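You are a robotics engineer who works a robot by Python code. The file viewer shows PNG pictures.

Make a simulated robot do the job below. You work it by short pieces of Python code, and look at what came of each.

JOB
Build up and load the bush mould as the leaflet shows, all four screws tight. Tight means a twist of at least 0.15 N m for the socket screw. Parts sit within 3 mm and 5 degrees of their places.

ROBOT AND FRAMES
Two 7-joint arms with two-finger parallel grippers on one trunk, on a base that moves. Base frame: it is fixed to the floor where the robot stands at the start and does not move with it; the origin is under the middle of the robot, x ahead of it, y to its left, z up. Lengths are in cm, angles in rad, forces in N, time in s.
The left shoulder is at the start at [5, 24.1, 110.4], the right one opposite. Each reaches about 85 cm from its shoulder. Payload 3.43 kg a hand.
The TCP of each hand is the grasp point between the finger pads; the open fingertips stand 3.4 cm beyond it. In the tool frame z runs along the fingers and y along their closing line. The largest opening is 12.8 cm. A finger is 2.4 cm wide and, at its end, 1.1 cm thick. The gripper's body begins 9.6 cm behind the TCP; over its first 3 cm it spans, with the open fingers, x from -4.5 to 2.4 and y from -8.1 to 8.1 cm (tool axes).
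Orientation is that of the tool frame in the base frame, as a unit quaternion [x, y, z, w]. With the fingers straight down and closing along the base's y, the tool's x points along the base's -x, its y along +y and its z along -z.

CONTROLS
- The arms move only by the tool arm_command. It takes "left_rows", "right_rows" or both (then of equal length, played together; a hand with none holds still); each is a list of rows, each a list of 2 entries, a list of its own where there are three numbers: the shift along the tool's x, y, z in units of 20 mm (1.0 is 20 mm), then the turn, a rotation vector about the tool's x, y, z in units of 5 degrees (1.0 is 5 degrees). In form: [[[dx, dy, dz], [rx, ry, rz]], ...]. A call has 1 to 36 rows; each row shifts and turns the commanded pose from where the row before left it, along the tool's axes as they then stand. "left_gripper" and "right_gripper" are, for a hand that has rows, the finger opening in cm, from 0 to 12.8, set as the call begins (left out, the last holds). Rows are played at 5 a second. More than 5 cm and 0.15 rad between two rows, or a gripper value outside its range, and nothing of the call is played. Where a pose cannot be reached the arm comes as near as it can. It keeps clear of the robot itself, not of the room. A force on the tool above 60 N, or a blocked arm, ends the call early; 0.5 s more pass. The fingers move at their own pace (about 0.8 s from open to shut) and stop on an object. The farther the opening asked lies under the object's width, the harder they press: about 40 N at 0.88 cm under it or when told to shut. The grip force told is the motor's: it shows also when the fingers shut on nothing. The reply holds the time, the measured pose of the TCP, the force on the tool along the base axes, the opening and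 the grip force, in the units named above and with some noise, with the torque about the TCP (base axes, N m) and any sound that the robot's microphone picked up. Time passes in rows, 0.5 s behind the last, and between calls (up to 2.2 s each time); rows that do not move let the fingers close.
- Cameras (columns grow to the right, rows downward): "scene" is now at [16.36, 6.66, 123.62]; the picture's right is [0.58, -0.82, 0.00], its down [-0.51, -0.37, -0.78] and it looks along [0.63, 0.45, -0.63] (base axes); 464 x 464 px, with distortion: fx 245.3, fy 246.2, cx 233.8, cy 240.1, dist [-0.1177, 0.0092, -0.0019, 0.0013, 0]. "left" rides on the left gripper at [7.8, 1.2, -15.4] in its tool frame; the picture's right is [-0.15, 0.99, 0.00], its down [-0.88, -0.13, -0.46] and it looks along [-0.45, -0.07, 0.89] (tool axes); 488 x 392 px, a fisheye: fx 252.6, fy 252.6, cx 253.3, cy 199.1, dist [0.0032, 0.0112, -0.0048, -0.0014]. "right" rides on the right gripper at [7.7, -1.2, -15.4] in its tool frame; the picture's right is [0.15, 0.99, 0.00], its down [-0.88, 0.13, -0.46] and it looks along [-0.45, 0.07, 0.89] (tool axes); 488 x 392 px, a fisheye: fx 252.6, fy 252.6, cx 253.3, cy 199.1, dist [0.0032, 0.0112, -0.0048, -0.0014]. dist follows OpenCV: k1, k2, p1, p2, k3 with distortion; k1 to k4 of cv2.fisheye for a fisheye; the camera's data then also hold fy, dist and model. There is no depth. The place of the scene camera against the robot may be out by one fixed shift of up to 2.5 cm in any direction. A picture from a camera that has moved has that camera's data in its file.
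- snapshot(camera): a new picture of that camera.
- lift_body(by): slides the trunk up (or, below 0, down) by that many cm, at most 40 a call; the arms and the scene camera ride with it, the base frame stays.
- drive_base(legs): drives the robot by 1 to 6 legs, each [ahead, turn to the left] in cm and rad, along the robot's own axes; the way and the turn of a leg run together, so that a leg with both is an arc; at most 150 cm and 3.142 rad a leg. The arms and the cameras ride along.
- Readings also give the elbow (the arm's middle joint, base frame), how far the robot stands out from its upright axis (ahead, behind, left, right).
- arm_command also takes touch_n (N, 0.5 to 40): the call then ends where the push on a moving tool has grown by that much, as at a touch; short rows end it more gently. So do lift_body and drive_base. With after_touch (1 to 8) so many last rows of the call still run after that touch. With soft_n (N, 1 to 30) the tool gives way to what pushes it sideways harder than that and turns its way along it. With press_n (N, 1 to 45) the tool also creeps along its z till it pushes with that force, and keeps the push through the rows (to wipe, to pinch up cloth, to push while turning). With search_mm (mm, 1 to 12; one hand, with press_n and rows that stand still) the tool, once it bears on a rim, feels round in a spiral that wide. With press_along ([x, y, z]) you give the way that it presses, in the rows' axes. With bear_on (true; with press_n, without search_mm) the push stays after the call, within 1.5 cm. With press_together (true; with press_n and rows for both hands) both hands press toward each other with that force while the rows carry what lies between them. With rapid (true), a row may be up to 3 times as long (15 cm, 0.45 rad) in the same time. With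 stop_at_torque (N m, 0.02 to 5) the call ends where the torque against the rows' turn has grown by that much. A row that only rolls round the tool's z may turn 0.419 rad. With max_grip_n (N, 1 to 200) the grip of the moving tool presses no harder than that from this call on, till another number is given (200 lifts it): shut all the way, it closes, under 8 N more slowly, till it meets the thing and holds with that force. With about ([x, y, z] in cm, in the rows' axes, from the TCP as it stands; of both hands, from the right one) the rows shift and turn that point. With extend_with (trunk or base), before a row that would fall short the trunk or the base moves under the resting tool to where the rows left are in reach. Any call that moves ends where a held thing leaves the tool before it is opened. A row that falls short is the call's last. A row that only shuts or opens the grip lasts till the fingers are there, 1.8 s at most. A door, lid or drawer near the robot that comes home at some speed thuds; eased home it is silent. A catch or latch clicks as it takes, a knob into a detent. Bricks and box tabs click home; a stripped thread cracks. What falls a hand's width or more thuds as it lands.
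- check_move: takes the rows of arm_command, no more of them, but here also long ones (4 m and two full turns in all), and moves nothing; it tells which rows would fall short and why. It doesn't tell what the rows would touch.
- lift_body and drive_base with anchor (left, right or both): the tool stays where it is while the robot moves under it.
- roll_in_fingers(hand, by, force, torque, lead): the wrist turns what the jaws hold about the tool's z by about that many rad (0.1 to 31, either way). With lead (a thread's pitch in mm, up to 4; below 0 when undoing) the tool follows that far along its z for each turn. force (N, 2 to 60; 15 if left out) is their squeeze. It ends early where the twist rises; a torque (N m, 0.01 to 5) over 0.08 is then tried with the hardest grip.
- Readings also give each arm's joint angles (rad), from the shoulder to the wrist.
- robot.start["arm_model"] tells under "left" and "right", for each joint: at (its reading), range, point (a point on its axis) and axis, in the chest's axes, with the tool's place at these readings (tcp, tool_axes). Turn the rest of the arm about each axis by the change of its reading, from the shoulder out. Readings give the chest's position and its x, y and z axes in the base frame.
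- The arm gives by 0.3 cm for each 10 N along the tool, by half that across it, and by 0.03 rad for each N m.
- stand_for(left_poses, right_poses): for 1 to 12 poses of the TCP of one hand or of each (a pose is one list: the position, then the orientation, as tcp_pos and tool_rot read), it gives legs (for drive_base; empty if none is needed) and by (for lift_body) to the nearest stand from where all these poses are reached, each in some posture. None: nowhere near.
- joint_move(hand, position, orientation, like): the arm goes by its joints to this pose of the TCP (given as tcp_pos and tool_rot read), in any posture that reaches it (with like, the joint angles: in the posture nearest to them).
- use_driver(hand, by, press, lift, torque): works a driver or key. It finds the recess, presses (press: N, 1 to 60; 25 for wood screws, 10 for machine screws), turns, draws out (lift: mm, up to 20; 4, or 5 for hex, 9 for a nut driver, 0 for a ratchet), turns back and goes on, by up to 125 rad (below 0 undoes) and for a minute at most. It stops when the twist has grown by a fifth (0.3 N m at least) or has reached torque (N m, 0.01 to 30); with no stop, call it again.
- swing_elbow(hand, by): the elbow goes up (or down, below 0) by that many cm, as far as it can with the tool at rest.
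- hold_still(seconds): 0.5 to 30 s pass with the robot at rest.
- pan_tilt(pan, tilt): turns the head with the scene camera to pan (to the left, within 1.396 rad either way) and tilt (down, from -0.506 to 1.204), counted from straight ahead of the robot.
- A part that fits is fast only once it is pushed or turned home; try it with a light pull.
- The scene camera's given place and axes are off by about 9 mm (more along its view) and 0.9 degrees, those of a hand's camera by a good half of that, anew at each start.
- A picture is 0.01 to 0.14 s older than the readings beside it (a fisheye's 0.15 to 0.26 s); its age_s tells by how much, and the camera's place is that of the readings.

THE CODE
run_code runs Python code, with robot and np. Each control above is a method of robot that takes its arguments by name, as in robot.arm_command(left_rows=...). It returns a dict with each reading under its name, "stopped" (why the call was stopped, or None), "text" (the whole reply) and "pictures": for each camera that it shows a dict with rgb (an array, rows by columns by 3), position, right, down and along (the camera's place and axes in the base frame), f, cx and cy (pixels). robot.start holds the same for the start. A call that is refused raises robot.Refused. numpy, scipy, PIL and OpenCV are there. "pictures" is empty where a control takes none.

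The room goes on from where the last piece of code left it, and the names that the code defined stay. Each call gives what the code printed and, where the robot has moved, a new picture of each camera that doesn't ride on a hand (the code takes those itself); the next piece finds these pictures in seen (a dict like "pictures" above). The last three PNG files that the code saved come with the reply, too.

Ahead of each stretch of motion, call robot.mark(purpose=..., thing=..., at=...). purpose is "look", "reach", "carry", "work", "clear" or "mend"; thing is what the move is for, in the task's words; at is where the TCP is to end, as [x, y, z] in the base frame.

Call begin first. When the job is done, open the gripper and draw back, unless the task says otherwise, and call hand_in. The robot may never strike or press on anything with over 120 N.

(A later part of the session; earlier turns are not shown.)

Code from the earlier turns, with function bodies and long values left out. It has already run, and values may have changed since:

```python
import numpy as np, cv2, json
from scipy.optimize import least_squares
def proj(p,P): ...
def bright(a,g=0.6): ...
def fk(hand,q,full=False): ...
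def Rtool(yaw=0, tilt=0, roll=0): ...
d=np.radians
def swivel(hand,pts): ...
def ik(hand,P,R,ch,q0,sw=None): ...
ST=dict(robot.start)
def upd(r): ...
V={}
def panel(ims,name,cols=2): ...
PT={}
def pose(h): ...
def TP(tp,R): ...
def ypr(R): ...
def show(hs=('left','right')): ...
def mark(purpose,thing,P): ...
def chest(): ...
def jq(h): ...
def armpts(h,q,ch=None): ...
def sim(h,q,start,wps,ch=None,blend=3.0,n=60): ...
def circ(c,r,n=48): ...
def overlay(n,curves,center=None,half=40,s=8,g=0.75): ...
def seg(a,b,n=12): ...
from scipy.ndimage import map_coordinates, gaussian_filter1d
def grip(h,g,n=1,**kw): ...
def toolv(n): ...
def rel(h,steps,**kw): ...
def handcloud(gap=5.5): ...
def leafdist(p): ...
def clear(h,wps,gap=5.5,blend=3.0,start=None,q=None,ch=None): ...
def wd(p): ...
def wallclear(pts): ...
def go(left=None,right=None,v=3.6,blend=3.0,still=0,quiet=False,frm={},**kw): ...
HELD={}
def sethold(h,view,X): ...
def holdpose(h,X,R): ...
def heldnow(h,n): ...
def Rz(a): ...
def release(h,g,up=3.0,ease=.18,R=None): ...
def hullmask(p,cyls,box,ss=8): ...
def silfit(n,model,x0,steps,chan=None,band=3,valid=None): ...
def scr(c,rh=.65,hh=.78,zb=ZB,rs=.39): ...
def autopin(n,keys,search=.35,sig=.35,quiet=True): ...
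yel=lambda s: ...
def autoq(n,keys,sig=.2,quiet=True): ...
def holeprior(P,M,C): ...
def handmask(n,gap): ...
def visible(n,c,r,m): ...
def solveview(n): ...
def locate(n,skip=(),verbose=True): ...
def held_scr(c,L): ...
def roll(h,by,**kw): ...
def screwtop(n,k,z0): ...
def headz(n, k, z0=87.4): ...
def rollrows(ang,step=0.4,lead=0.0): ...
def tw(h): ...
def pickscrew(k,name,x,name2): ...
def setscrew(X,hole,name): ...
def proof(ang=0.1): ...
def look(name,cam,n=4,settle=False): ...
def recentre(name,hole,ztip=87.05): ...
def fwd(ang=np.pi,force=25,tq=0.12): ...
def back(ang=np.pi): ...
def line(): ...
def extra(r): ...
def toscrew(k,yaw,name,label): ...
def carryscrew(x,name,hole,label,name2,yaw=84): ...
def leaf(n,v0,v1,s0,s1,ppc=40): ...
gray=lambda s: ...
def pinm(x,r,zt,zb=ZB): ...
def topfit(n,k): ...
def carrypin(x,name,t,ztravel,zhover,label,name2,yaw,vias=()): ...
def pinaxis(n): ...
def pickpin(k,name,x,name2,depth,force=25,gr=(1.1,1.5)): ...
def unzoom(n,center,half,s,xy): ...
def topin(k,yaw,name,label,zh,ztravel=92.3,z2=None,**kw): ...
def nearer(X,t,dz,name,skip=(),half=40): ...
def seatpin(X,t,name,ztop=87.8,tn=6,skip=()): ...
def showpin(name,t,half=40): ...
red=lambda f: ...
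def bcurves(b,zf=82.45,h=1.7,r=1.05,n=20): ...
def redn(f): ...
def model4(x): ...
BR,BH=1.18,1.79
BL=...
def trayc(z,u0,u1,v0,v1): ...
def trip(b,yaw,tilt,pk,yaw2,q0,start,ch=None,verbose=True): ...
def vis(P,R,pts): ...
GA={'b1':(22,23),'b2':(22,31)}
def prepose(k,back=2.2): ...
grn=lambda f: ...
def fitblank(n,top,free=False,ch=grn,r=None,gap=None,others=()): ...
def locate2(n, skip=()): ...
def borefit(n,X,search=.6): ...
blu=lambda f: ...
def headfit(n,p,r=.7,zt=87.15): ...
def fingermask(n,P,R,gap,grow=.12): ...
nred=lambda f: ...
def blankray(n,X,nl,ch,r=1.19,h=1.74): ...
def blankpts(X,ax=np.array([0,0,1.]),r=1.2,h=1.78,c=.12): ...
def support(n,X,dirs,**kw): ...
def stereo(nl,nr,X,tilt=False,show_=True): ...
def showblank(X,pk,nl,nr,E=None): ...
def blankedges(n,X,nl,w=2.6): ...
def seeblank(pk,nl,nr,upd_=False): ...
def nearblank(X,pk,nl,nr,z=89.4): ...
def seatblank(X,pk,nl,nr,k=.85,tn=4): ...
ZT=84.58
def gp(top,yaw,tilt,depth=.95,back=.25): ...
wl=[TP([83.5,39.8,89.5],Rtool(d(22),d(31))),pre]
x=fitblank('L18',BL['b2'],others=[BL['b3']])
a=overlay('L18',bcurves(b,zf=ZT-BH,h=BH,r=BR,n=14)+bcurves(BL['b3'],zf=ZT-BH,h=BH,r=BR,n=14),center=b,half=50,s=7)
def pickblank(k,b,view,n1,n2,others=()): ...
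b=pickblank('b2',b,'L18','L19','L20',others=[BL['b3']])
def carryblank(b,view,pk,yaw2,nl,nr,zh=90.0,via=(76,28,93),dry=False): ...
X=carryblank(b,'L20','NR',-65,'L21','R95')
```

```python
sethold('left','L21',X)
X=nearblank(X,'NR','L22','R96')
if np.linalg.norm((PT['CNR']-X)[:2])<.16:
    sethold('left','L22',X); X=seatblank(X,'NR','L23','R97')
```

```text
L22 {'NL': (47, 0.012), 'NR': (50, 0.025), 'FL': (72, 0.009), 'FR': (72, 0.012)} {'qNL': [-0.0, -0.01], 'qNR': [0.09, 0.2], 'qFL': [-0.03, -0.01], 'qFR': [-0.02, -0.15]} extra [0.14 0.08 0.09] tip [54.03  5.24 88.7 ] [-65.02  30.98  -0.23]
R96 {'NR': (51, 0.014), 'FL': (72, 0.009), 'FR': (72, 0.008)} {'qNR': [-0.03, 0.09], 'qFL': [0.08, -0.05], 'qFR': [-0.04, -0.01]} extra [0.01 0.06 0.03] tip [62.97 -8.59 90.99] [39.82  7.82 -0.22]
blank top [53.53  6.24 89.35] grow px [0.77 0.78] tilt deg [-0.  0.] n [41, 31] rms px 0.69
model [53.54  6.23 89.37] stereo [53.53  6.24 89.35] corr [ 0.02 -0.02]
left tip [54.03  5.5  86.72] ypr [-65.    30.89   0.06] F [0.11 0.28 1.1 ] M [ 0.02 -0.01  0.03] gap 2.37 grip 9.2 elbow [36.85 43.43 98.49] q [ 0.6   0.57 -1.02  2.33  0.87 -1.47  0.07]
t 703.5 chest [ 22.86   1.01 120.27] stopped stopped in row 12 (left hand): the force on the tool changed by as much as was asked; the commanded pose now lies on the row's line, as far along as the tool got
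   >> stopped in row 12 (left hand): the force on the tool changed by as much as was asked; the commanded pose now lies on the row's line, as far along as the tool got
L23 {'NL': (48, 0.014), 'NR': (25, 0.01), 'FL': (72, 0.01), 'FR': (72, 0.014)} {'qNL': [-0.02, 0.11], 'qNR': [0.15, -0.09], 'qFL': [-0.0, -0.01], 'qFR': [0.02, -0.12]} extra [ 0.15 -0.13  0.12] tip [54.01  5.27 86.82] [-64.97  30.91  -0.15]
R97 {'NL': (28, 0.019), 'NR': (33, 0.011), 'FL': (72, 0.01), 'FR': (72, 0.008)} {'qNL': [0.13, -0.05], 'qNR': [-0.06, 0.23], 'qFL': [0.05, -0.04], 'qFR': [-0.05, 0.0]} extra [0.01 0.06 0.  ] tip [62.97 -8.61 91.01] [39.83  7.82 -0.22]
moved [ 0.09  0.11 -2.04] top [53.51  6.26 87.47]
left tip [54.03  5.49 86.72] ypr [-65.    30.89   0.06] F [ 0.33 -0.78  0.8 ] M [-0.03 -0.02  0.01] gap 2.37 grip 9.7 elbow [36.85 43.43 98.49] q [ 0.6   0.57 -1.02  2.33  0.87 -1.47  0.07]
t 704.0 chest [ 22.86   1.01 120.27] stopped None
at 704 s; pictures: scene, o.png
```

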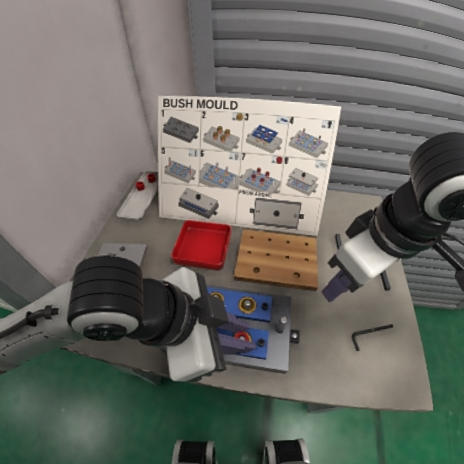

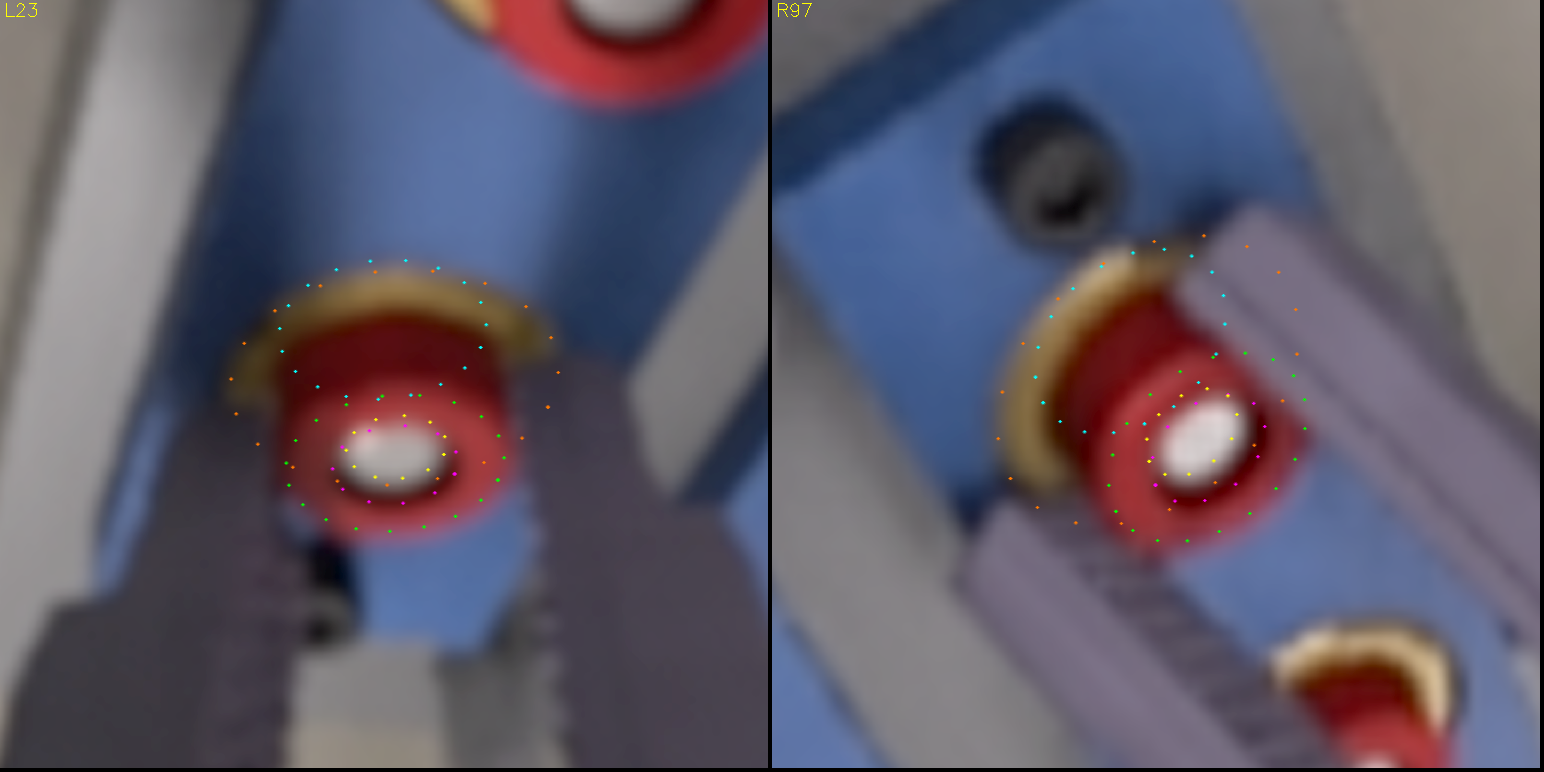

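```python
mark('clear','red blank',pose('left')[0]+[0,0,6])
release('left',3.5,up=6.0,ease=.15)
look('R98','right',6); locate2('R98')
a=overlay('R98',sum([[circ(PT['C'+k]+[0,0,.12],1.1,20),circ(PT['C'+k],.5,12)] for k in ('NL','NR')],[]),center=[53.5,9,87],half=36,s=10,g=.7); panel([a],'o.png',1)
print(robot.start['chest position'],robot.start['chest axes'],{k:v for k,v in ST.items() if 'base' in k})
x=fitblank('L18',BL['b3'],others=[np.array([90.07,42.86,ZT])]); print(x); x=fitblank('L19',BL['b3'],others=[np.array([89.96,42.84,ZT])]); print(x)
print(fitblank('L11',BL['b4']))
c0,Rc0=chest(); hd=np.arctan2(Rc0[1,0],Rc0[0,0]); print(np.degrees(hd),Rc0)
```

```text
R98 {'NL': (36, 0.004), 'NR': (46, 0.009), 'FL': (72, 0.01), 'FR': (72, 0.008)} {'qNL': [0.08, 0.0], 'qNR': [-0.03, 0.11], 'qFL': [0.07, -0.07], 'qFR': [-0.05, -0.03]} extra [0.01 0.06 0.03] tip [62.98 -8.6  90.99] [39.82  7.81 -0.22]
[-0.08, 0.05, 110.5] [[1.0, 0.0, 0.0], [0.0, 1.0, 0.0], [0.0, 0.0, 1.0]] {}
(array([93.92, 43.39]), 19.2, array([102.,  23.]))
(array([93.74, 43.25]), 17.5, array([81., 16.]))
(array([98. , 41.5]), 13.9, array([83., 19.]))
10.08801485806788 [[ 0.98 -0.18  0.  ]
 [ 0.18  0.98  0.  ]
 [ 0.    0.    1.  ]]
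at 706 s; pictures: scene, o.png
```

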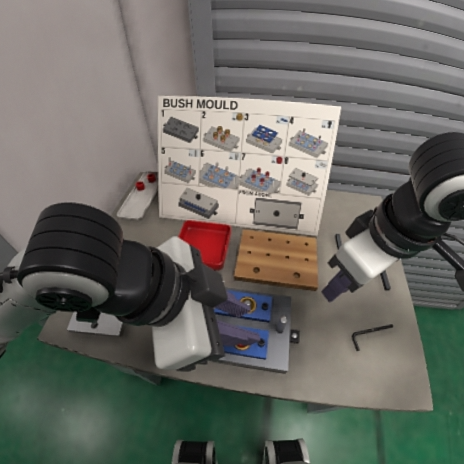

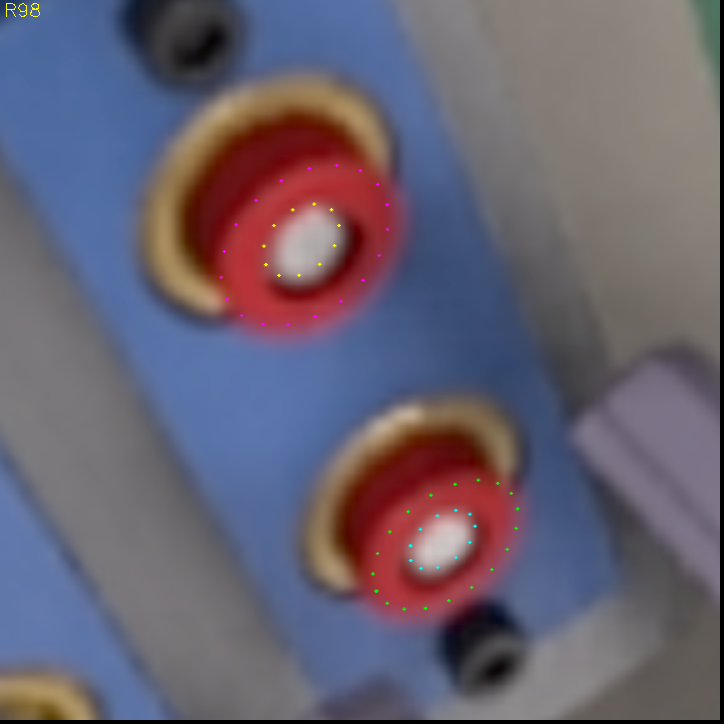

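```python
BL['b3']=np.array([93.8,43.35,ZT]); BL['b4']=np.array([98.0,41.45,ZT])
def moved(a,t):
    t=d(t); c,Rc=chest(); h=np.arctan2(Rc[1,0],Rc[0,0]); ch=a*(1 if abs(t)<1e-6 else np.sin(t/2)/(t/2))
    c2=c+ch*np.array([np.cos(h+t/2),np.sin(h+t/2),0]); return c2,Rz(t)@Rc
def ride(p,ch): 
    c,Rc=chest(); M=ch[1]@Rc.T; return (ch[0]+M@(p[0]-c),M@p[1])
GA['b3']=(20,32); GA['b4']=(-2,36)
def inpath(k,start):
    pre=prepose(k); y,t=GA[k]
    if k=='b3': return [TP([77,28,92.8],Rtool(d(12),d(t))),TP([85.5,39.8,89.8],Rtool(d(y),d(t))),pre]
    return [TP([75,29,92.8],Rtool(d(-6),d(t))),TP([85,41.7,90],Rtool(d(y),d(t))),(pre[0]+[-3,0,1.2],pre[1]),pre]
def outpath(k,pk,yaw2):
    y,t=GA[k]; b=BL[k]; c=PT['C'+pk]
    return [gp(b+[-.6,-.1,3],y,t),gp([83,39.6 if k=='b3' else 41.6,90.5],y,t),gp([76,28,93],min(y,8),t),gp([c[0],c[1],93.6],yaw2,t),gp(c+[0,0,.2],yaw2,t)]
for a,t in ((6,0),(5,-5),(3,-9),(0,-15),(4,-10)):
    ch=moved(a,t); st=ride(pose('left'),ch); q=jq('left'); print('--- drive',a,t,'left tip',st[0],'right',ride(pose('right'),ch)[0])
    for k,pk in (('b3','FL'),('b4','FR')):
        w=inpath(k,st)+[gp(BL[k],*GA[k])]; q=clear('left',w,3.5,start=st,q=q,ch=ch); pts=armpts('left',q,ch)[2]; print('   reach %.1f'%np.linalg.norm(pts[5]-pts[1]))
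        w2=outpath(k,pk,-65); q=clear('left',w2,2.4,start=w[-1],q=q,ch=ch); pts=armpts('left',q,ch)[2]; print('   reach %.1f'%np.linalg.norm(pts[5]-pts[1]))
        st=(w2[-1][0]+[0,0,6],w2[-1][1]); q=sim('left',q,w2[-1],[st],ch)[0][-1]
```

```text
--- drive 6 0 left tip [59.24  7.96 95.84] right [68.51 -8.04 94.58]
left leaflet 1.5 wall 2.0 arm axis to wall 5.6 ikerr 0.00 q [ 0.95  0.41 -0.72  1.04  0.52 -1.21  0.53] elbow [ 51.54  41.9  104.56] low elbow 100.4
   reach 54.9
left leaflet 1.7 wall 2.0 arm axis to wall 5.4 ikerr 0.00 q [ 0.53  0.73 -0.89  2.34  0.99 -1.38 -0.08] elbow [ 39.19  48.25 100.14] low elbow 100.4
   reach 27.5
left leaflet 1.7 wall 1.6 arm axis to wall 3.0 ikerr 0.00 q [ 1.01  0.36 -0.69  0.81  0.77 -0.99 -0.03] elbow [ 53.13  40.86 105.97] low elbow 101.8
   reach 57.7
left leaflet 1.6 wall 1.7 arm axis to wall 2.9 ikerr 0.00 q [ 0.56  0.59 -1.01  2.32  0.84 -1.35  0.03] elbow [41.57 44.8  98.13] low elbow 98.4
   reach 28.1
--- drive 5 -5 left tip [58.68  4.89 95.84] right [ 66.52 -11.86  94.58]
left leaflet 1.5 wall 2.0 arm axis to wall 5.1 ikerr 0.00 q [ 0.89  0.52 -0.66  1.11  0.54 -1.22  0.55] elbow [ 51.63  42.48 104.21] low elbow 100.4
   reach 53.9
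left leaflet 1.7 wall 2.0 arm axis to wall 4.9 ikerr 0.00 q [ 0.46  0.83 -0.81  2.38  1.   -1.34 -0.06] elbow [ 39.69  48.97 101.25] low elbow 101.5
   reach 26.4
left leaflet 1.7 wall 1.6 arm axis to wall 2.6 ikerr 0.00 q [ 0.95  0.48 -0.64  0.9   0.78 -1.01 -0.  ] elbow [ 53.12  41.55 105.33] low elbow 102.8
   reach 56.7
left leaflet 1.6 wall 1.7 arm axis to wall 2.5 ikerr 0.00 q [ 0.5   0.68 -0.95  2.36  0.84 -1.32  0.06] elbow [42.21 45.37 98.78] low elbow 99.0
   reach 26.9
--- drive 3 -9 left tip [56.86  2.36 95.84] right [ 63.51 -14.89  94.58]
left leaflet 1.5 wall 2.0 arm axis to wall 5.3 ikerr 0.00 q [ 0.88  0.58 -0.62  1.08  0.55 -1.2   0.54] elbow [ 51.55  41.98 104.58] low elbow 100.4
   reach 54.4
left leaflet 1.7 wall 2.0 arm axis to wall 5.1 ikerr 0.00 q [ 0.42  0.9  -0.74  2.37  1.03 -1.3  -0.06] elbow [ 39.49  49.2  102.36] low elbow 102.6
   reach 26.6
left leaflet 1.7 wall 1.6 arm axis to wall 2.7 ikerr 0.00 q [ 0.95  0.54 -0.6   0.86  0.8  -1.   -0.03] elbow [ 53.13  40.9  105.74] low elbow 103.9
   reach 57.1
left leaflet 1.6 wall 1.7 arm axis to wall 2.6 ikerr 0.00 q [ 0.47  0.74 -0.87  2.36  0.87 -1.29  0.05] elbow [42.01 45.58 99.6 ] low elbow 99.8
   reach 27.0
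--- drive 0 -15 left tip [53.82 -1.18 95.84] right [ 58.63 -19.03  94.58]
left leaflet 1.5 wall 2.0 arm axis to wall 5.6 ikerr 0.00 q [ 0.86  0.67 -0.57  1.03  0.58 -1.18  0.52] elbow [ 51.43  41.2  105.21] low elbow 100.4
   reach 55.0
left leaflet 1.7 wall 2.0 arm axis to wall 5.4 ikerr 0.00 q [ 0.33  1.02 -0.62  2.36  1.07 -1.22 -0.06] elbow [ 39.31  49.61 104.42] low elbow 104.2
   reach 27.0
left leaflet 1.7 wall 1.6 arm axis to wall 2.7 ikerr 0.00 q [ 0.94  0.62 -0.55  0.79  0.83 -0.97 -0.07] elbow [ 53.19  39.85 106.45] low elbow 105.4
   reach 57.8
left leaflet 1.6 wall 1.7 arm axis to wall 2.7 ikerr 0.00 q [ 0.42  0.85 -0.77  2.35  0.91 -1.24  0.06] elbow [ 41.81  45.97 101.1 ] low elbow 101.4
   reach 27.2
--- drive 4 -10 left tip [57.87  1.88 95.84] right [ 64.22 -15.49  94.58]
left leaflet 1.5 wall 2.0 arm axis to wall 4.6 ikerr 0.00 q [ 0.82  0.64 -0.6   1.17  0.56 -1.23  0.57] elbow [ 51.71  43.01 104.09] low elbow 100.4
   reach 53.0
left leaflet 1.7 wall 2.0 arm axis to wall 4.4 ikerr 0.05 q [ 0.37  0.94 -0.72  2.42  1.01 -1.28 -0.03] elbow [ 40.23  49.78 102.85] low elbow 103.0
   reach 25.3
left leaflet 1.7 wall 1.6 arm axis to wall 2.1 ikerr 0.07 q [ 0.89  0.6  -0.58  0.97  0.8  -1.02  0.02] elbow [ 53.13  42.14 104.99] low elbow 104.3
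   reach 55.8
left leaflet 1.6 wall 1.7 arm axis to wall 2.0 ikerr 0.01 q [ 0.44  0.77 -0.87  2.4   0.84 -1.29  0.09] elbow [42.88 46.02 99.75] low elbow 100.0
   reach 25.8
at 706 s; pictures: none, as the robot has not moved
```

```python
def evalpath(q,st,w,ch,gap=3.5):
    qs,e=sim('left',q,st,w,ch,3.0,50); A=[armpts('left',x,ch)[2] for x in qs]
    wc=min(wallclear(a) for a in A)
    tb=min(np.hypot(max(46-a[3,0],0),a[3,2]-82.25) for a in A)
    kn=min(np.linalg.norm(np.linspace(a[3],a[5],12)-[61.3,37,87],axis=1).min() for a in A)
    return qs[-1],'post %.1f table %.1f knob %.1f q6min %.2f q4 %.2f..%.2f sw %.2f e %.1f'%(wc,tb,kn,qs[:,5].min(),qs[:,3].min(),qs[:,3].max(),swivel('left',fk('left',qs[-1],True)[2]),e)
print('sw now',swivel('left',fk('left',jq('left'),True)[2]))
for (a,t,dz),ga in (((5,0,0),{'b3':(20,34),'b4':(0,39)}),((3,0,0),{'b3':(19,36),'b4':(0,45)}),((0,0,-8),{'b3':(18,38),'b4':(0,49)}),((3,0,-4),{'b3':(19,35),'b4':(0,42)})):
  GA.update(ga)
  for sw in (.5,.3,.1):
    ch=moved(a,t); st=ride(pose('left'),ch); ch=(ch[0]+[0,0,dz],ch[1]); q=ik('left',*st,ch,jq('left'),sw)[0]; print('--- drive',a,t,dz,'sw',sw,'elbow',armpts('left',q,ch)[2][3],q)
    for k,pk in (('b3','FL'),('b4','FR')):
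        w=inpath(k,st)+[gp(BL[k],*GA[k])]; q,s=evalpath(q,st,w,ch); print('   in ',k,s)
        w2=outpath(k,pk,-65); q,s=evalpath(q,w[-1],w2,ch); print('   out',k,s)
        st=(w2[-1][0]+[0,0,6],w2[-1][1]); q=sim('left',q,w2[-1],[st],ch,n=10)[0][-1]
```

```text
sw now 0.8672569440559738
--- drive 5 0 0 sw 0.5 elbow [42.18 36.07 94.07] [ 0.47  0.27 -0.69  2.39  0.85 -1.9  -0.04]
   in  b3 post 11.3 table 12.4 knob 16.2 q6min -1.90 q4 1.02..2.40 sw 0.45 e 0.0
   out b3 post 11.0 table 13.3 knob 16.4 q6min -1.85 q4 1.03..2.38 sw 0.59 e 0.0
   in  b4 post 7.9 table 14.4 knob 16.6 q6min -1.79 q4 0.81..2.38 sw 0.41 e 0.0
   out b4 post 7.8 table 13.1 knob 16.9 q6min -1.71 q4 0.83..2.39 sw 0.51 e 0.0
--- drive 5 0 0 sw 0.3 elbow [40.94 33.08 92.58] [ 0.4   0.18 -0.62  2.39  0.78 -1.99 -0.13]
   in  b3 post 11.5 table 11.5 knob 15.7 q6min -1.99 q4 1.02..2.40 sw 0.34 e 0.0
   out b3 post 11.5 table 12.1 knob 15.9 q6min -1.89 q4 1.03..2.38 sw 0.46 e 0.0
   in  b4 post 8.4 table 13.1 knob 15.8 q6min -1.89 q4 0.81..2.38 sw 0.29 e 0.0
   out b4 post 8.5 table 12.3 knob 16.1 q6min -1.79 q4 0.83..2.39 sw 0.38 e 0.0
--- drive 5 0 0 sw 0.1 elbow [40.76 32.94 92.46] [ 0.39  0.17 -0.62  2.39  0.77 -1.99 -0.14]
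   in  b3 post 11.5 table 11.5 knob 15.7 q6min -1.99 q4 1.02..2.40 sw 0.34 e 0.0
   out b3 post 11.5 table 12.1 knob 15.9 q6min -1.89 q4 1.03..2.38 sw 0.46 e 0.0
   in  b4 post 8.4 table 13.1 knob 15.8 q6min -1.89 q4 0.81..2.38 sw 0.29 e 0.0
   out b4 post 8.5 table 12.3 knob 16.1 q6min -1.79 q4 0.83..2.39 sw 0.38 e 0.0
--- drive 3 0 0 sw 0.5 elbow [40.21 35.72 94.07] [ 0.47  0.27 -0.69  2.39  0.85 -1.9  -0.04]
   in  b3 post 11.5 table 13.2 knob 16.9 q6min -1.90 q4 0.91..2.39 sw 0.44 e 0.0
   out b3 post 11.5 table 13.9 knob 17.0 q6min -1.78 q4 0.93..2.32 sw 0.60 e 0.0
   in  b4 post 8.4 table 15.6 knob 15.9 q6min -1.73 q4 0.77..2.33 sw 0.38 e 0.0
   out b4 post 8.5 table 14.6 knob 16.3 q6min -1.56 q4 0.79..2.35 sw 0.53 e 0.0
--- drive 3 0 0 sw 0.3 elbow [38.97 32.73 92.58] [ 0.4   0.18 -0.62  2.39  0.78 -1.99 -0.13]
   in  b3 post 11.5 table 12.5 knob 16.3 q6min -1.99 q4 0.91..2.39 sw 0.33 e 0.0
   out b3 post 11.5 table 12.8 knob 16.7 q6min -1.83 q4 0.93..2.32 sw 0.46 e 0.0
   in  b4 post 8.4 table 14.4 knob 15.3 q6min -1.83 q4 0.77..2.33 sw 0.26 e 0.0
   out b4 post 8.5 table 13.8 knob 15.8 q6min -1.64 q4 0.79..2.35 sw 0.39 e 0.0
--- drive 3 0 0 sw 0.1 elbow [38.79 32.59 92.46] [ 0.39  0.17 -0.62  2.39  0.77 -1.99 -0.14]
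   in  b3 post 11.5 table 12.5 knob 16.3 q6min -1.99 q4 0.91..2.39 sw 0.33 e 0.0
   out b3 post 11.5 table 12.8 knob 16.7 q6min -1.83 q4 0.93..2.32 sw 0.46 e 0.0
   in  b4 post 8.4 table 14.4 knob 15.3 q6min -1.83 q4 0.77..2.33 sw 0.26 e 0.0
   out b4 post 8.5 table 13.8 knob 15.8 q6min -1.64 q4 0.79..2.35 sw 0.39 e 0.0
--- drive 0 0 -8 sw 0.5 elbow [44.93 35.89 92.18] [ 0.8   0.25 -0.67  2.39  1.15 -1.99  0.23]
   in  b3 post 9.6 table 10.0 knob 15.1 q6min -1.99 q4 0.84..2.39 sw 0.62 e 0.0
   out b3 post 9.4 table 11.5 knob 15.3 q6min -1.84 q4 0.85..2.24 sw 0.69 e 0.0
   in  b4 post 7.1 table 11.6 knob 13.3 q6min -1.75 q4 0.76..2.27 sw 0.50 e 0.0
   out b4 post 7.0 table 10.6 knob 13.4 q6min -1.62 q4 0.78..2.32 sw 0.64 e 0.0
--- drive 0 0 -8 sw 0.3 elbow [44.84 35.86 92.07] [ 0.79  0.25 -0.67  2.39  1.15 -1.99  0.23]
   in  b3 post 9.6 table 10.0 knob 15.1 q6min -1.99 q4 0.84..2.39 sw 0.62 e 0.0
   out b3 post 9.4 table 11.5 knob 15.3 q6min -1.84 q4 0.85..2.24 sw 0.69 e 0.0
   in  b4 post 7.1 table 11.6 knob 13.3 q6min -1.75 q4 0.76..2.27 sw 0.50 e 0.0
   out b4 post 7.0 table 10.6 knob 13.4 q6min -1.62 q4 0.78..2.32 sw 0.64 e 0.0
--- drive 0 0 -8 sw 0.1 elbow [44.76 35.82 91.97] [ 0.79  0.25 -0.67  2.39  1.15 -1.99  0.22]
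   in  b3 post 9.6 table 10.0 knob 15.1 q6min -1.99 q4 0.84..2.39 sw 0.62 e 0.0
   out b3 post 9.4 table 11.5 knob 15.3 q6min -1.84 q4 0.85..2.24 sw 0.69 e 0.0
   in  b4 post 7.1 table 11.6 knob 13.3 q6min -1.75 q4 0.76..2.27 sw 0.50 e 0.0
   out b4 post 7.0 table 10.6 knob 13.4 q6min -1.62 q4 0.78..2.32 sw 0.64 e 0.0
--- drive 3 0 -4 sw 0.5 elbow [43.96 35.22 92.21] [ 0.61  0.23 -0.67  2.4   0.97 -1.99  0.08]
   in  b3 post 10.4 table 10.2 knob 15.4 q6min -1.99 q4 0.96..2.40 sw 0.51 e 0.0
   out b3 post 10.1 table 11.7 knob 15.5 q6min -1.89 q4 0.97..2.33 sw 0.60 e 0.0
   in  b4 post 7.6 table 11.7 knob 15.1 q6min -1.84 q4 0.80..2.34 sw 0.43 e 0.0
   out b4 post 7.5 table 10.6 knob 15.4 q6min -1.73 q4 0.81..2.36 sw 0.54 e 0.0
--- drive 3 0 -4 sw 0.3 elbow [43.84 35.15 92.1 ] [ 0.6   0.23 -0.66  2.4   0.97 -1.99  0.07]
   in  b3 post 10.4 table 10.2 knob 15.4 q6min -1.99 q4 0.96..2.40 sw 0.51 e 0.0
   out b3 post 10.1 table 11.7 knob 15.5 q6min -1.89 q4 0.97..2.33 sw 0.60 e 0.0
   in  b4 post 7.6 table 11.7 knob 15.1 q6min -1.84 q4 0.80..2.34 sw 0.43 e 0.0
   out b4 post 7.5 table 10.6 knob 15.4 q6min -1.73 q4 0.81..2.36 sw 0.54 e 0.0
--- drive 3 0 -4 sw 0.1 elbow [43.72 35.08 91.98] [ 0.6   0.23 -0.66  2.4   0.97 -1.99  0.07]
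   in  b3 post 10.4 table 10.2 knob 15.4 q6min -1.99 q4 0.96..2.40 sw 0.51 e 0.0
   out b3 post 10.1 table 11.7 knob 15.5 q6min -1.89 q4 0.97..2.33 sw 0.60 e 0.0
   in  b4 post 7.6 table 11.7 knob 15.1 q6min -1.84 q4 0.80..2.34 sw 0.43 e 0.0
   out b4 post 7.5 table 10.6 knob 15.4 q6min -1.73 q4 0.81..2.36 sw 0.54 e 0.0
at 706 s; pictures: none, as the robot has not moved
```

```python
GA.update({'b3':(20,34),'b4':(0,39)})
mark('reach','red blank',gp(BL['b3'],*GA['b3'])[0])
show(['left'])
r=upd(robot.swing_elbow(hand='left',by=-5.5)); show(['left']); print(r['stopped'])
print('sw',swivel('left',fk('left',jq('left'),True)[2]))
r=upd(robot.drive_base(legs=[[5.0,0]])); show(['left','right']); print(r['stopped'])
print('sw',swivel('left',fk('left',jq('left'),True)[2]))
look('R99','right',6,settle=True); locate2('R99'); look('L24','left',6); locate2('L24')
panel([bright(V['R99']['rgb'],.8),bright(V['L24']['rgb'],.8)],'o.png')
```

```text
left tip [54.07  5.33 92.92] ypr [-65.    30.89   0.06] F [ 0.18 -0.61 -0.1 ] M [ 0.02  0.   -0.01] gap 3.48 grip 0.1 elbow [ 40.73  42.2  100.51] q [ 0.74  0.5  -0.94  2.39  1.02 -1.62  0.17]
t 705.8 chest [ 22.87   1.   120.27] stopped None
left tip [54.01  5.31 93.03] ypr [-65.09  31.01  -0.25] F [ 0.39  0.17 -0.5 ] M [ 0.    0.05 -0.02] gap 3.48 grip 0.1 elbow [37.98 36.92 95.06] q [ 0.53  0.33 -0.74  2.39  0.91 -1.83  0.01]
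t 706.8 chest [ 22.88   1.01 120.31] stopped None
None
sw 0.5879438641857079
left tip [58.97  6.19 92.85] ypr [-65.09  31.01  -0.25] F [0.11 0.28 0.2 ] M [-0.01  0.03  0.01] gap 3.48 grip 0.1 elbow [43.07 37.97 95.49] q [ 0.53  0.34 -0.74  2.39  0.91 -1.83  0.02]
right tip [67.84 -7.91 91.19] ypr [39.94  7.79 -0.4 ] F [ 0.73  1.   -0.8 ] M [-0.03 -0.01  0.  ] gap 2.35 grip 0.1 elbow [ 61.42 -39.62 116.17] q [ 1.36  0.89 -1.43  2.24  1.35 -1.55  0.82]
t 708.0 chest [ 27.67   1.85 120.23] stopped None
None
sw 0.5900532827124061
R99 {'NL': (32, 0.006), 'NR': (44, 0.006), 'FL': (72, 0.01), 'FR': (72, 0.007)} {'qNL': [-0.01, 0.12], 'qNR': [-0.04, 0.23], 'qFL': [0.01, -0.11], 'qFR': [0.0, 0.01]} extra [0.01 0.06 0.06] tip [67.82 -7.84 91.15] [39.86  7.78 -0.4 ]
L24 {'NL': (51, 0.008), 'NR': (48, 0.008), 'FL': (72, 0.009), 'FR': (72, 0.012)} {'qNL': [0.04, -0.21], 'qNR': [0.1, -0.03], 'qFL': [-0.11, 0.27], 'qFR': [-0.04, 0.01]} extra [ 0.   -0.03  0.12] tip [58.93  6.04 92.88] [-65.13  31.16  -0.3 ]
at 709 s; pictures: scene, o.png
```

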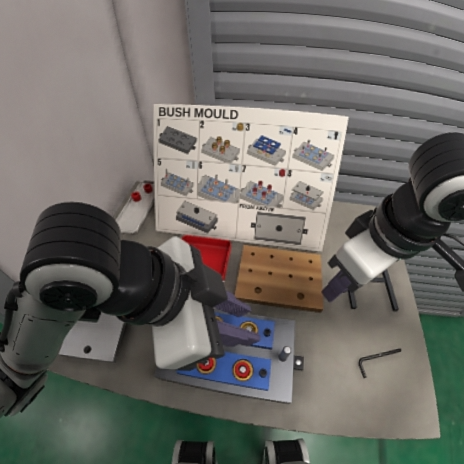

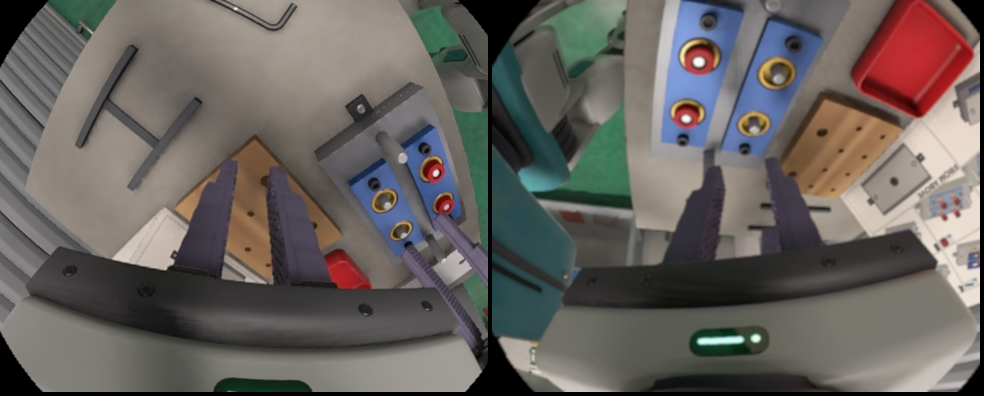

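```python
for y in (16,17,18,19,20):
    P,R=gp(BL['b3'],y,34); p=P+handcloud(3.5)@R.T; print(y,round(leafdist(p).min(),2),round(wd(p).min(),2))
GA['b3']=(18,34); pre=prepose('b3')
wl=[TP([78,28,92.8],Rtool(d(12),d(35)))]
print(evalpath(jq('left'),pose('left'),wl,chest())[1]); clear('left',wl,3.5)
go(left=wl,v=3.6)
print('sw',swivel('left',fk('left',jq('left'),True)[2]))
wl=[TP([85.5,40.2,89.8],Rtool(d(18),d(34))),pre]
print(evalpath(jq('left'),pose('left'),wl,chest())[1]); clear('left',wl,3.5,blend=4)
```

```text
16 2.23 1.72
17 2.06 1.82
18 1.89 1.92
19 1.73 2.03
20 1.56 2.14
post 13.6 table 13.5 knob 18.9 q6min -1.85 q4 2.06..2.39 sw 0.54 e 0.0
left leaflet 8.6 wall 16.9 arm axis to wall 13.7 ikerr 0.00 q [ 0.57  0.34 -0.52  2.06  0.26 -1.85  0.66] elbow [43.84 38.71 96.25] low elbow 95.3
left tip [77.95 28.   92.85] ypr [12.15 34.79 -0.12] F [ 0.24 -1.28  0.1 ] M [-0.03  0.    0.01] gap 3.48 grip 0.2 elbow [44.41 41.58 98.05] q [ 0.63  0.43 -0.62  2.06  0.36 -1.81  0.77]
t 711.4 chest [ 27.65   1.84 120.2 ] stopped None
sw 0.6751271803748409
post 7.9 table 16.0 knob 18.0 q6min -1.81 q4 1.13..2.05 sw 0.67 e 0.0
left leaflet 2.5 wall 2.3 arm axis to wall 8.0 ikerr 0.00 q [ 0.88  0.38 -0.55  1.13  0.42 -1.26  0.44] elbow [ 49.77  40.85 102.9 ] low elbow 98.1
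at 711 s; pictures: scene
```

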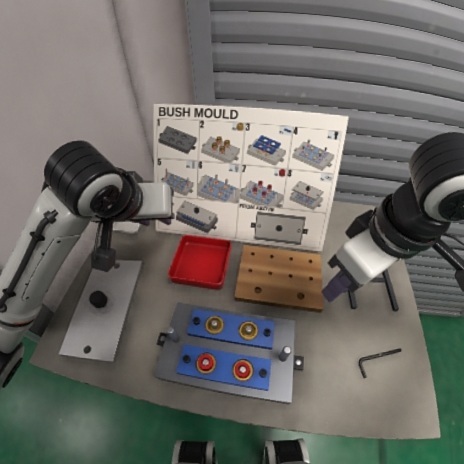

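```python
for v1,y1 in (((85.5,40.2,89.8),18),((85.5,39.5,89.8),28),((85.5,39.5,89.8),36),((86,38.8,91),40),((87,39.5,90),32)):
    wl=[TP(v1,Rtool(d(y1),d(34))),pre,gp(BL['b3'],*GA['b3'])]
    print(v1,y1,evalpath(jq('left'),pose('left'),wl,chest())[1]); clear('left',wl,3.5,blend=3)
qs,e=sim('left',jq('left'),pose('left'),wl,None,3.0)
for q in qs[::6]:
    pts=armpts('left',q)[2]; print(pts[3],pts[5],'%.1f'%wallclear(pts))
```

```text
(85.5, 40.2, 89.8) 18 post 7.9 table 16.0 knob 17.5 q6min -1.81 q4 1.01..2.05 sw 0.66 e 0.0
left leaflet 1.9 wall 1.9 arm axis to wall 7.9 ikerr 0.00 q [ 0.9   0.34 -0.56  1.01  0.41 -1.18  0.41] elbow [ 50.56  39.99 103.21] low elbow 98.1
(85.5, 39.5, 89.8) 28 post 8.9 table 16.0 knob 17.5 q6min -1.82 q4 1.01..2.05 sw 0.67 e 0.0
left leaflet 1.9 wall 1.9 arm axis to wall 8.9 ikerr 0.00 q [ 0.9   0.35 -0.56  1.01  0.42 -1.18  0.42] elbow [ 50.56  40.05 103.26] low elbow 98.1
(85.5, 39.5, 89.8) 36 post 9.2 table 16.0 knob 17.6 q6min -1.82 q4 1.01..2.05 sw 0.67 e 0.0
left leaflet 1.9 wall 1.9 arm axis to wall 9.2 ikerr 0.00 q [ 0.91  0.35 -0.57  1.01  0.42 -1.18  0.42] elbow [ 50.56  40.09 103.29] low elbow 98.1
(86, 38.8, 91) 40 post 9.2 table 16.0 knob 17.6 q6min -1.82 q4 1.01..2.05 sw 0.67 e 0.0
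left leaflet 1.8 wall 1.9 arm axis to wall 9.2 ikerr 0.00 q [ 0.91  0.35 -0.57  1.01  0.42 -1.18  0.42] elbow [ 50.56  40.11 103.3 ] low elbow 98.1
(87, 39.5, 90) 32 post 9.2 table 16.0 knob 17.5 q6min -1.82 q4 1.01..2.05 sw 0.67 e 0.0
left leaflet 1.5 wall 1.9 arm axis to wall 9.2 ikerr 0.00 q [ 0.9   0.35 -0.57  1.01  0.42 -1.18  0.42] elbow [ 50.56  40.08 103.28] low elbow 98.1
[44.34 41.35 98.12] [ 62.96  24.85 115.  ] 11.2
[44.69 41.44 98.43] [ 64.82  25.96 114.54] 10.9
[45.19 41.43 98.81] [ 66.8   27.15 114.07] 10.6
[45.82 41.32 99.25] [ 68.84  28.35 113.59] 10.4
[46.58 41.13 99.77] [ 70.92  29.57 113.11] 10.1
[ 47.49  40.8  100.38] [ 73.08  30.77 112.57] 10.0
[ 48.1   40.79 100.97] [ 74.9   32.43 111.72] 9.8
[ 48.41  41.08 101.53] [ 76.37  34.63 110.53] 9.4
[ 49.02  41.12 102.22] [ 77.92  36.8  109.27] 9.2
[ 49.88  40.78 102.99] [ 79.49  38.67 107.82] 9.4
at 711 s; pictures: none, as the robot has not moved
```

```python
wl=[TP([86,39.6,89.6],Rtool(d(33),d(34)))]
print(evalpath(jq('left'),pose('left'),wl,chest())[1]); clear('left',wl,3.5)
go(left=wl,v=3.2)
print('sw',swivel('left',fk('left',jq('left'),True)[2]))
r=upd(robot.swing_elbow(hand='left',by=-3.0)); show(['left']); print('sw',swivel('left',fk('left',jq('left'),True)[2]))
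wl=[(pre[0]+[-2.0,-.9,1.5],Rtool(d(20),d(34))),pre]
print(evalpath(jq('left'),pose('left'),wl,chest())[1]); clear('left',wl,3.5)
look('L25','left',6,settle=True)
a=overlay('L25',bcurves(BL['b3'],zf=ZT-BH,h=BH,r=BR,n=14)+bcurves(BL['b4'],zf=ZT-BH,h=BH,r=BR,n=14),center=BL['b3'],half=50,s=7)
edge=[seg([83.1,33.6,82.3],[98.2,33.6,108.6],30),seg([60,48.1,82.25],[102,48.1,82.25],30)]
panel([a,overlay('L25',edge,center=V['L25']['position']+V['L25']['along']*20,half=190,s=2)],'o.png')
```

```text
post 10.0 table 16.0 knob 17.9 q6min -1.82 q4 1.57..2.05 sw 0.66 e 0.0
left leaflet 2.0 wall 7.4 arm axis to wall 10.0 ikerr 0.00 q [ 0.76  0.39 -0.56  1.57  0.25 -1.65  0.84] elbow [ 47.33  40.88 100.28] low elbow 98.1
left tip [85.88 39.52 89.53] ypr [32.81 34.08 -0.27] F [ 0.48  0.13 -0.4 ] M [-0.02 -0.02 -0.02] gap 3.48 grip 0.1 elbow [ 47.1   40.71 100.03] q [ 0.74  0.39 -0.55  1.59  0.24 -1.65  0.84]
t 713.2 chest [ 27.65   1.85 120.2 ] stopped None
sw 0.646218911699894
left tip [85.87 39.53 89.53] ypr [32.89 34.16 -0.35] F [-0.48 -0.13 -0.7 ] M [0.   0.   0.01] gap 3.48 grip 0.1 elbow [47.35 36.   97.26] q [ 0.66  0.21 -0.32  1.59  0.03 -1.68  0.64]
t 714.0 chest [ 27.65   1.83 120.25] stopped None
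sw 0.3621305140518068
post 11.4 table 15.1 knob 16.0 q6min -1.67 q4 1.13..1.58 sw 0.39 e 0.0
left leaflet 2.5 wall 2.3 arm axis to wall 11.5 ikerr 0.00 q [ 0.82  0.25 -0.3   1.13  0.23 -1.31  0.3 ] elbow [ 50.12  37.41 100.99] low elbow 97.3
at 715 s; pictures: scene, o.png
```

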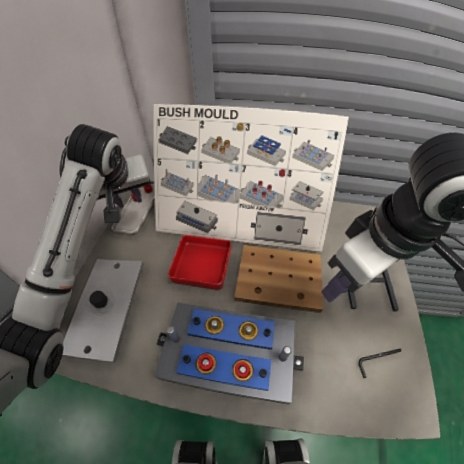

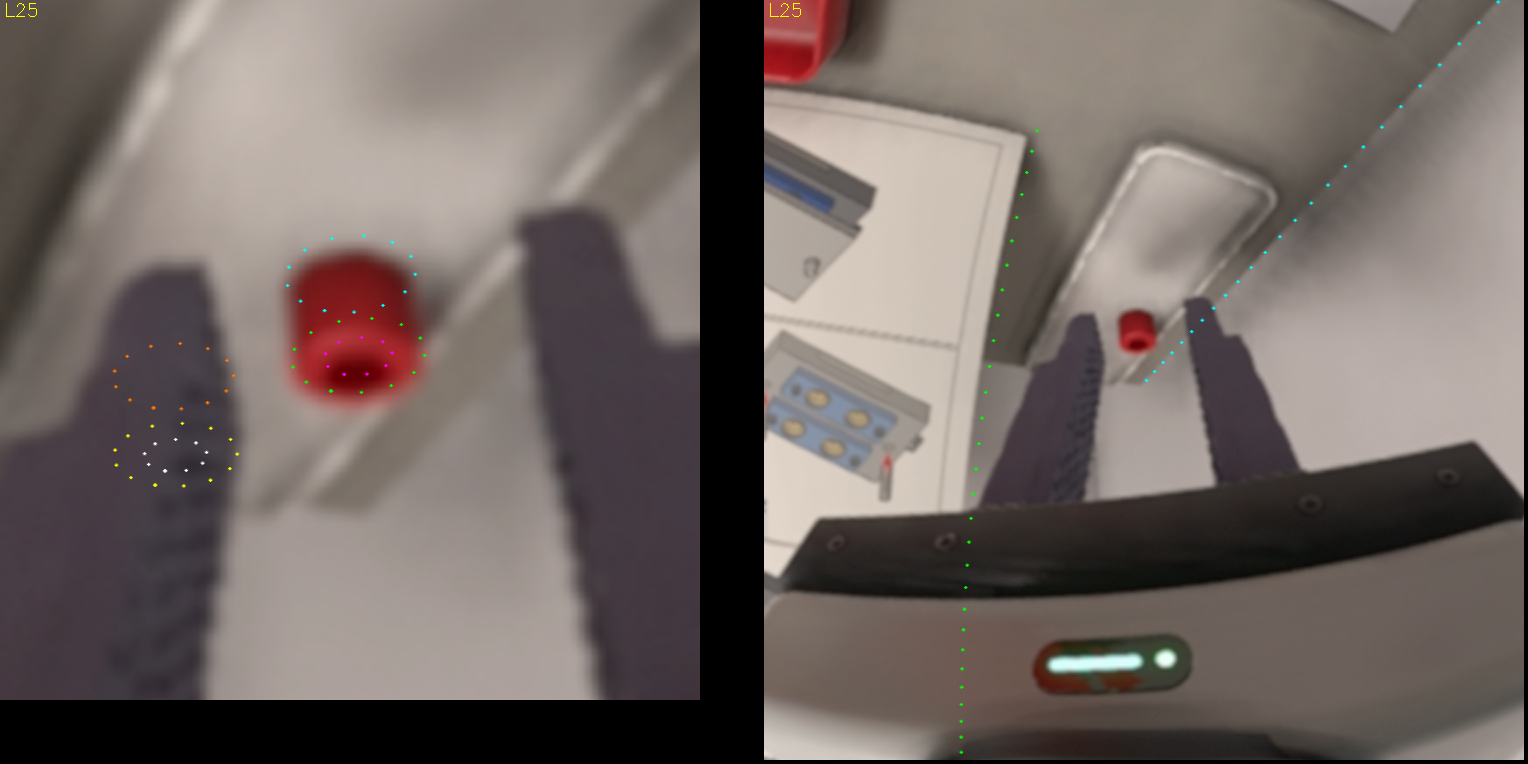

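```python
x=fitblank('L25',BL['b3']); print(x); BL['b3'][:2]=(BL['b3'][:2]+x[0])/2
pre=prepose('b3'); wl=[(pre[0]+[-2.0,-.7,1.5],Rtool(d(20),d(34))),pre]; clear('left',wl,3.5)
go(left=wl,v=2.4)
look('L26','left',6,settle=True)
x=fitblank('L26',BL['b3']); print(x,fitblank('L26',BL['b3'],True)); b=np.r_[x[0],ZT]
a=overlay('L26',bcurves(b,zf=ZT-BH,h=BH,r=BR,n=14)+bcurves(BL['b4'],zf=ZT-BH,h=BH,r=BR,n=14),center=b,half=50,s=7)
panel([a,bright(V['L26']['rgb'],.8)],'o.png')
print(gp(b,*GA['b3'])[0]-toolv('L26')[0])
```

```text
(array([94.16, 43.52]), 14.3, array([110.,  26.]))
left leaflet 2.5 wall 2.2 arm axis to wall 11.4 ikerr 0.00 q [ 0.82  0.25 -0.3   1.11  0.23 -1.3   0.29] elbow [ 50.26  37.42 101.13] low elbow 97.4
left tip [94.03 43.42 86.1 ] ypr [17.97 34.19  0.05] F [0.56 0.31 0.  ] M [-0.01  0.01 -0.01] gap 3.48 grip 0.1 elbow [ 50.33  37.37 101.16] q [ 0.83  0.25 -0.3   1.11  0.23 -1.3   0.29]
t 716.5 chest [ 27.65   1.85 120.24] stopped None
(array([94.28, 43.38]), 17.9, array([87., 14.])) (array([94.38, 43.47,  1.26,  1.62]), 18.3, array([86., 18.]))
[ 1.04  0.3  -2.15]
at 717 s; pictures: scene, o.png
```

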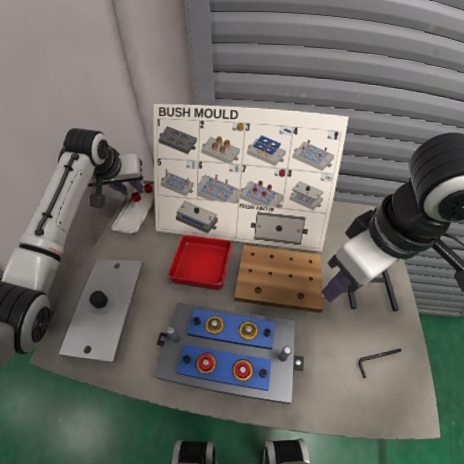

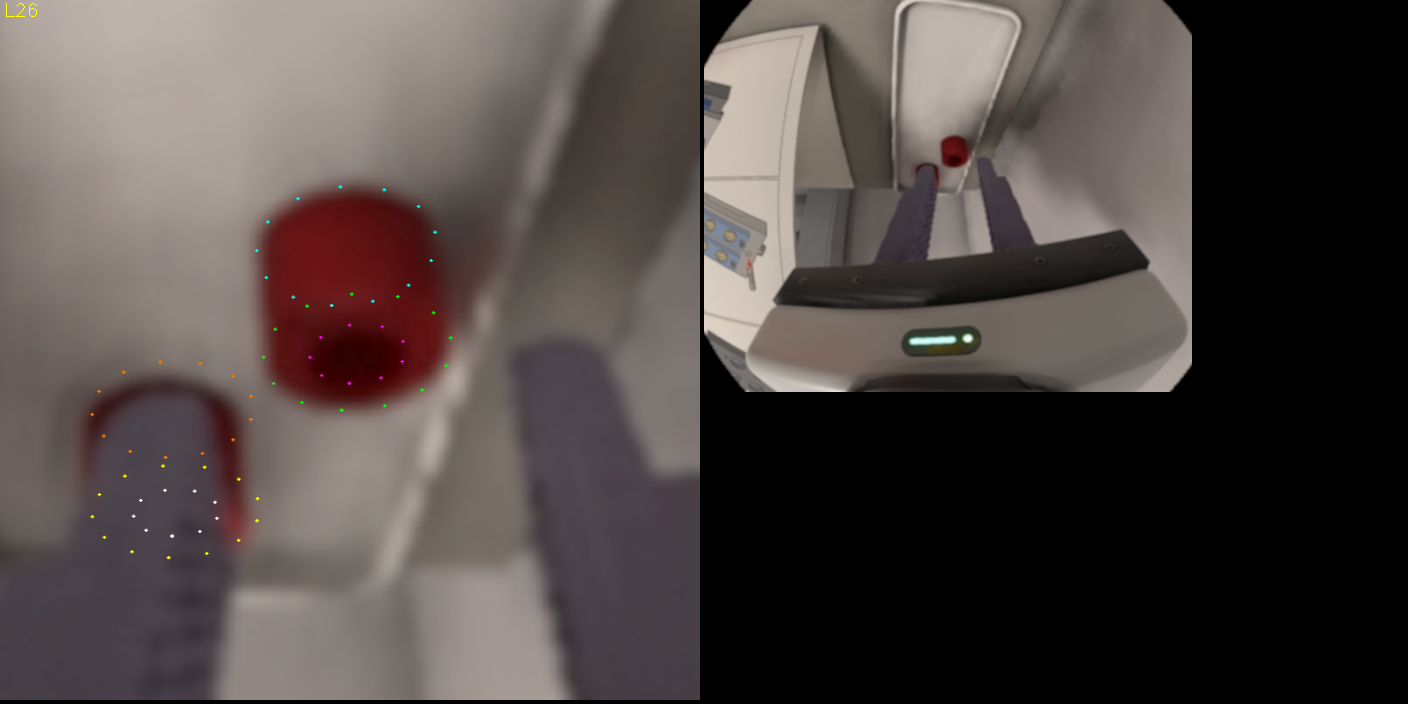

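```python
def rimu(n,z=83.2):
    out=[]
    for v in np.linspace(40,43.6,7):
        us=np.linspace(80,83,121); uv=proj(V[n],np.c_[us,np.full(121,v),np.full(121,z)])
        if (uv[:,1]<1).all(): continue
        ok=uv[:,1]>=0; g=map_coordinates(V[n]['f32'].mean(2),[uv[ok,1],uv[ok,0]],order=1)
        gr=gaussian_filter1d(g,3,order=1); out.append(us[ok][np.argmax(gr)])
    return np.round(out,2)
for n in ('L11','L12','L13','L18','L19','L25','L26'): print(n,rimu(n),V[n]['position'],toolv(n)[0]-V[n]['tool'][0])
def widthfit(n,X):
    E=blankedges(n,X,n); 
    def f(x): return (E[:,:2]*E[:,2:]).sum(1)-support(n,X+[x[0],x[1],0],E[:,2:],r=x[2],h=x[3])
    s=least_squares(f,[0,0,1.2,1.8],loss='soft_l1',f_scale=.25); return np.round(s.x,3),len(E)
print('L12',widthfit('L12',np.array([85.2,42.85,ZT])))
print('L13',widthfit('L13',np.array([85.2,42.85,ZT])))
print('L18',widthfit('L18',np.array([90.07,42.86,ZT])))
print('L25',widthfit('L25',np.array([94.16,43.5,ZT])))
print('L26',widthfit('L26',b))
panel([overlay(n,[seg([81.3,39,83.2],[81.3,45,83.2],8)],center=[82,42,83],half=60,s=5) for n in ('L13','L18','L19','L25','L26')],'o.png',3)
```

```text
L11 [81.05 81.08 81.1  81.12 81.18 81.18 81.12] [ 62.02  39.61 102.94] [0.07 0.07 0.04]
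L12 [81.15 81.15 81.15 81.18 81.18 81.15 81.15] [ 71.45  38.71 101.14] [ 0.   -0.02 -0.07]
L13 [81.18 81.18 81.18 81.15 81.15 81.15 81.2 ] [72.28 38.87 98.94] [0.1  0.07 0.01]
L18 [81.15 81.15 81.15 81.18 81.15 81.15 81.15] [74.27 37.64 98.77] [ 0.16 -0.01  0.02]
L19 [81.12 81.1  81.1  81.15 81.12 81.12 81.1 ] [75.13 38.11 96.94] [ 0.1   0.01 -0.16]
L25 [81.3  81.3  81.28 81.3  81.32 81.28 81.3 ] [ 70.78  31.13 101.81] [0.25 0.04 0.24]
L26 [81.98 81.92 81.4  81.35 81.3  81.3  81.3 ] [77.31 39.15 98.29] [0.23 0.02 0.08]
L12 (array([0.19, 0.07, 1.11, 1.97]), 60)
L13 (array([0.17, 0.02, 1.15, 1.91]), 60)
L18 (array([0.06, 0.04, 1.13, 1.97]), 51)
L25 (array([0.32, 0.15, 1.1 , 2.02]), 60)
L26 (array([0.12, 0.03, 1.14, 1.97]), 60)
at 717 s; pictures: o.png
```

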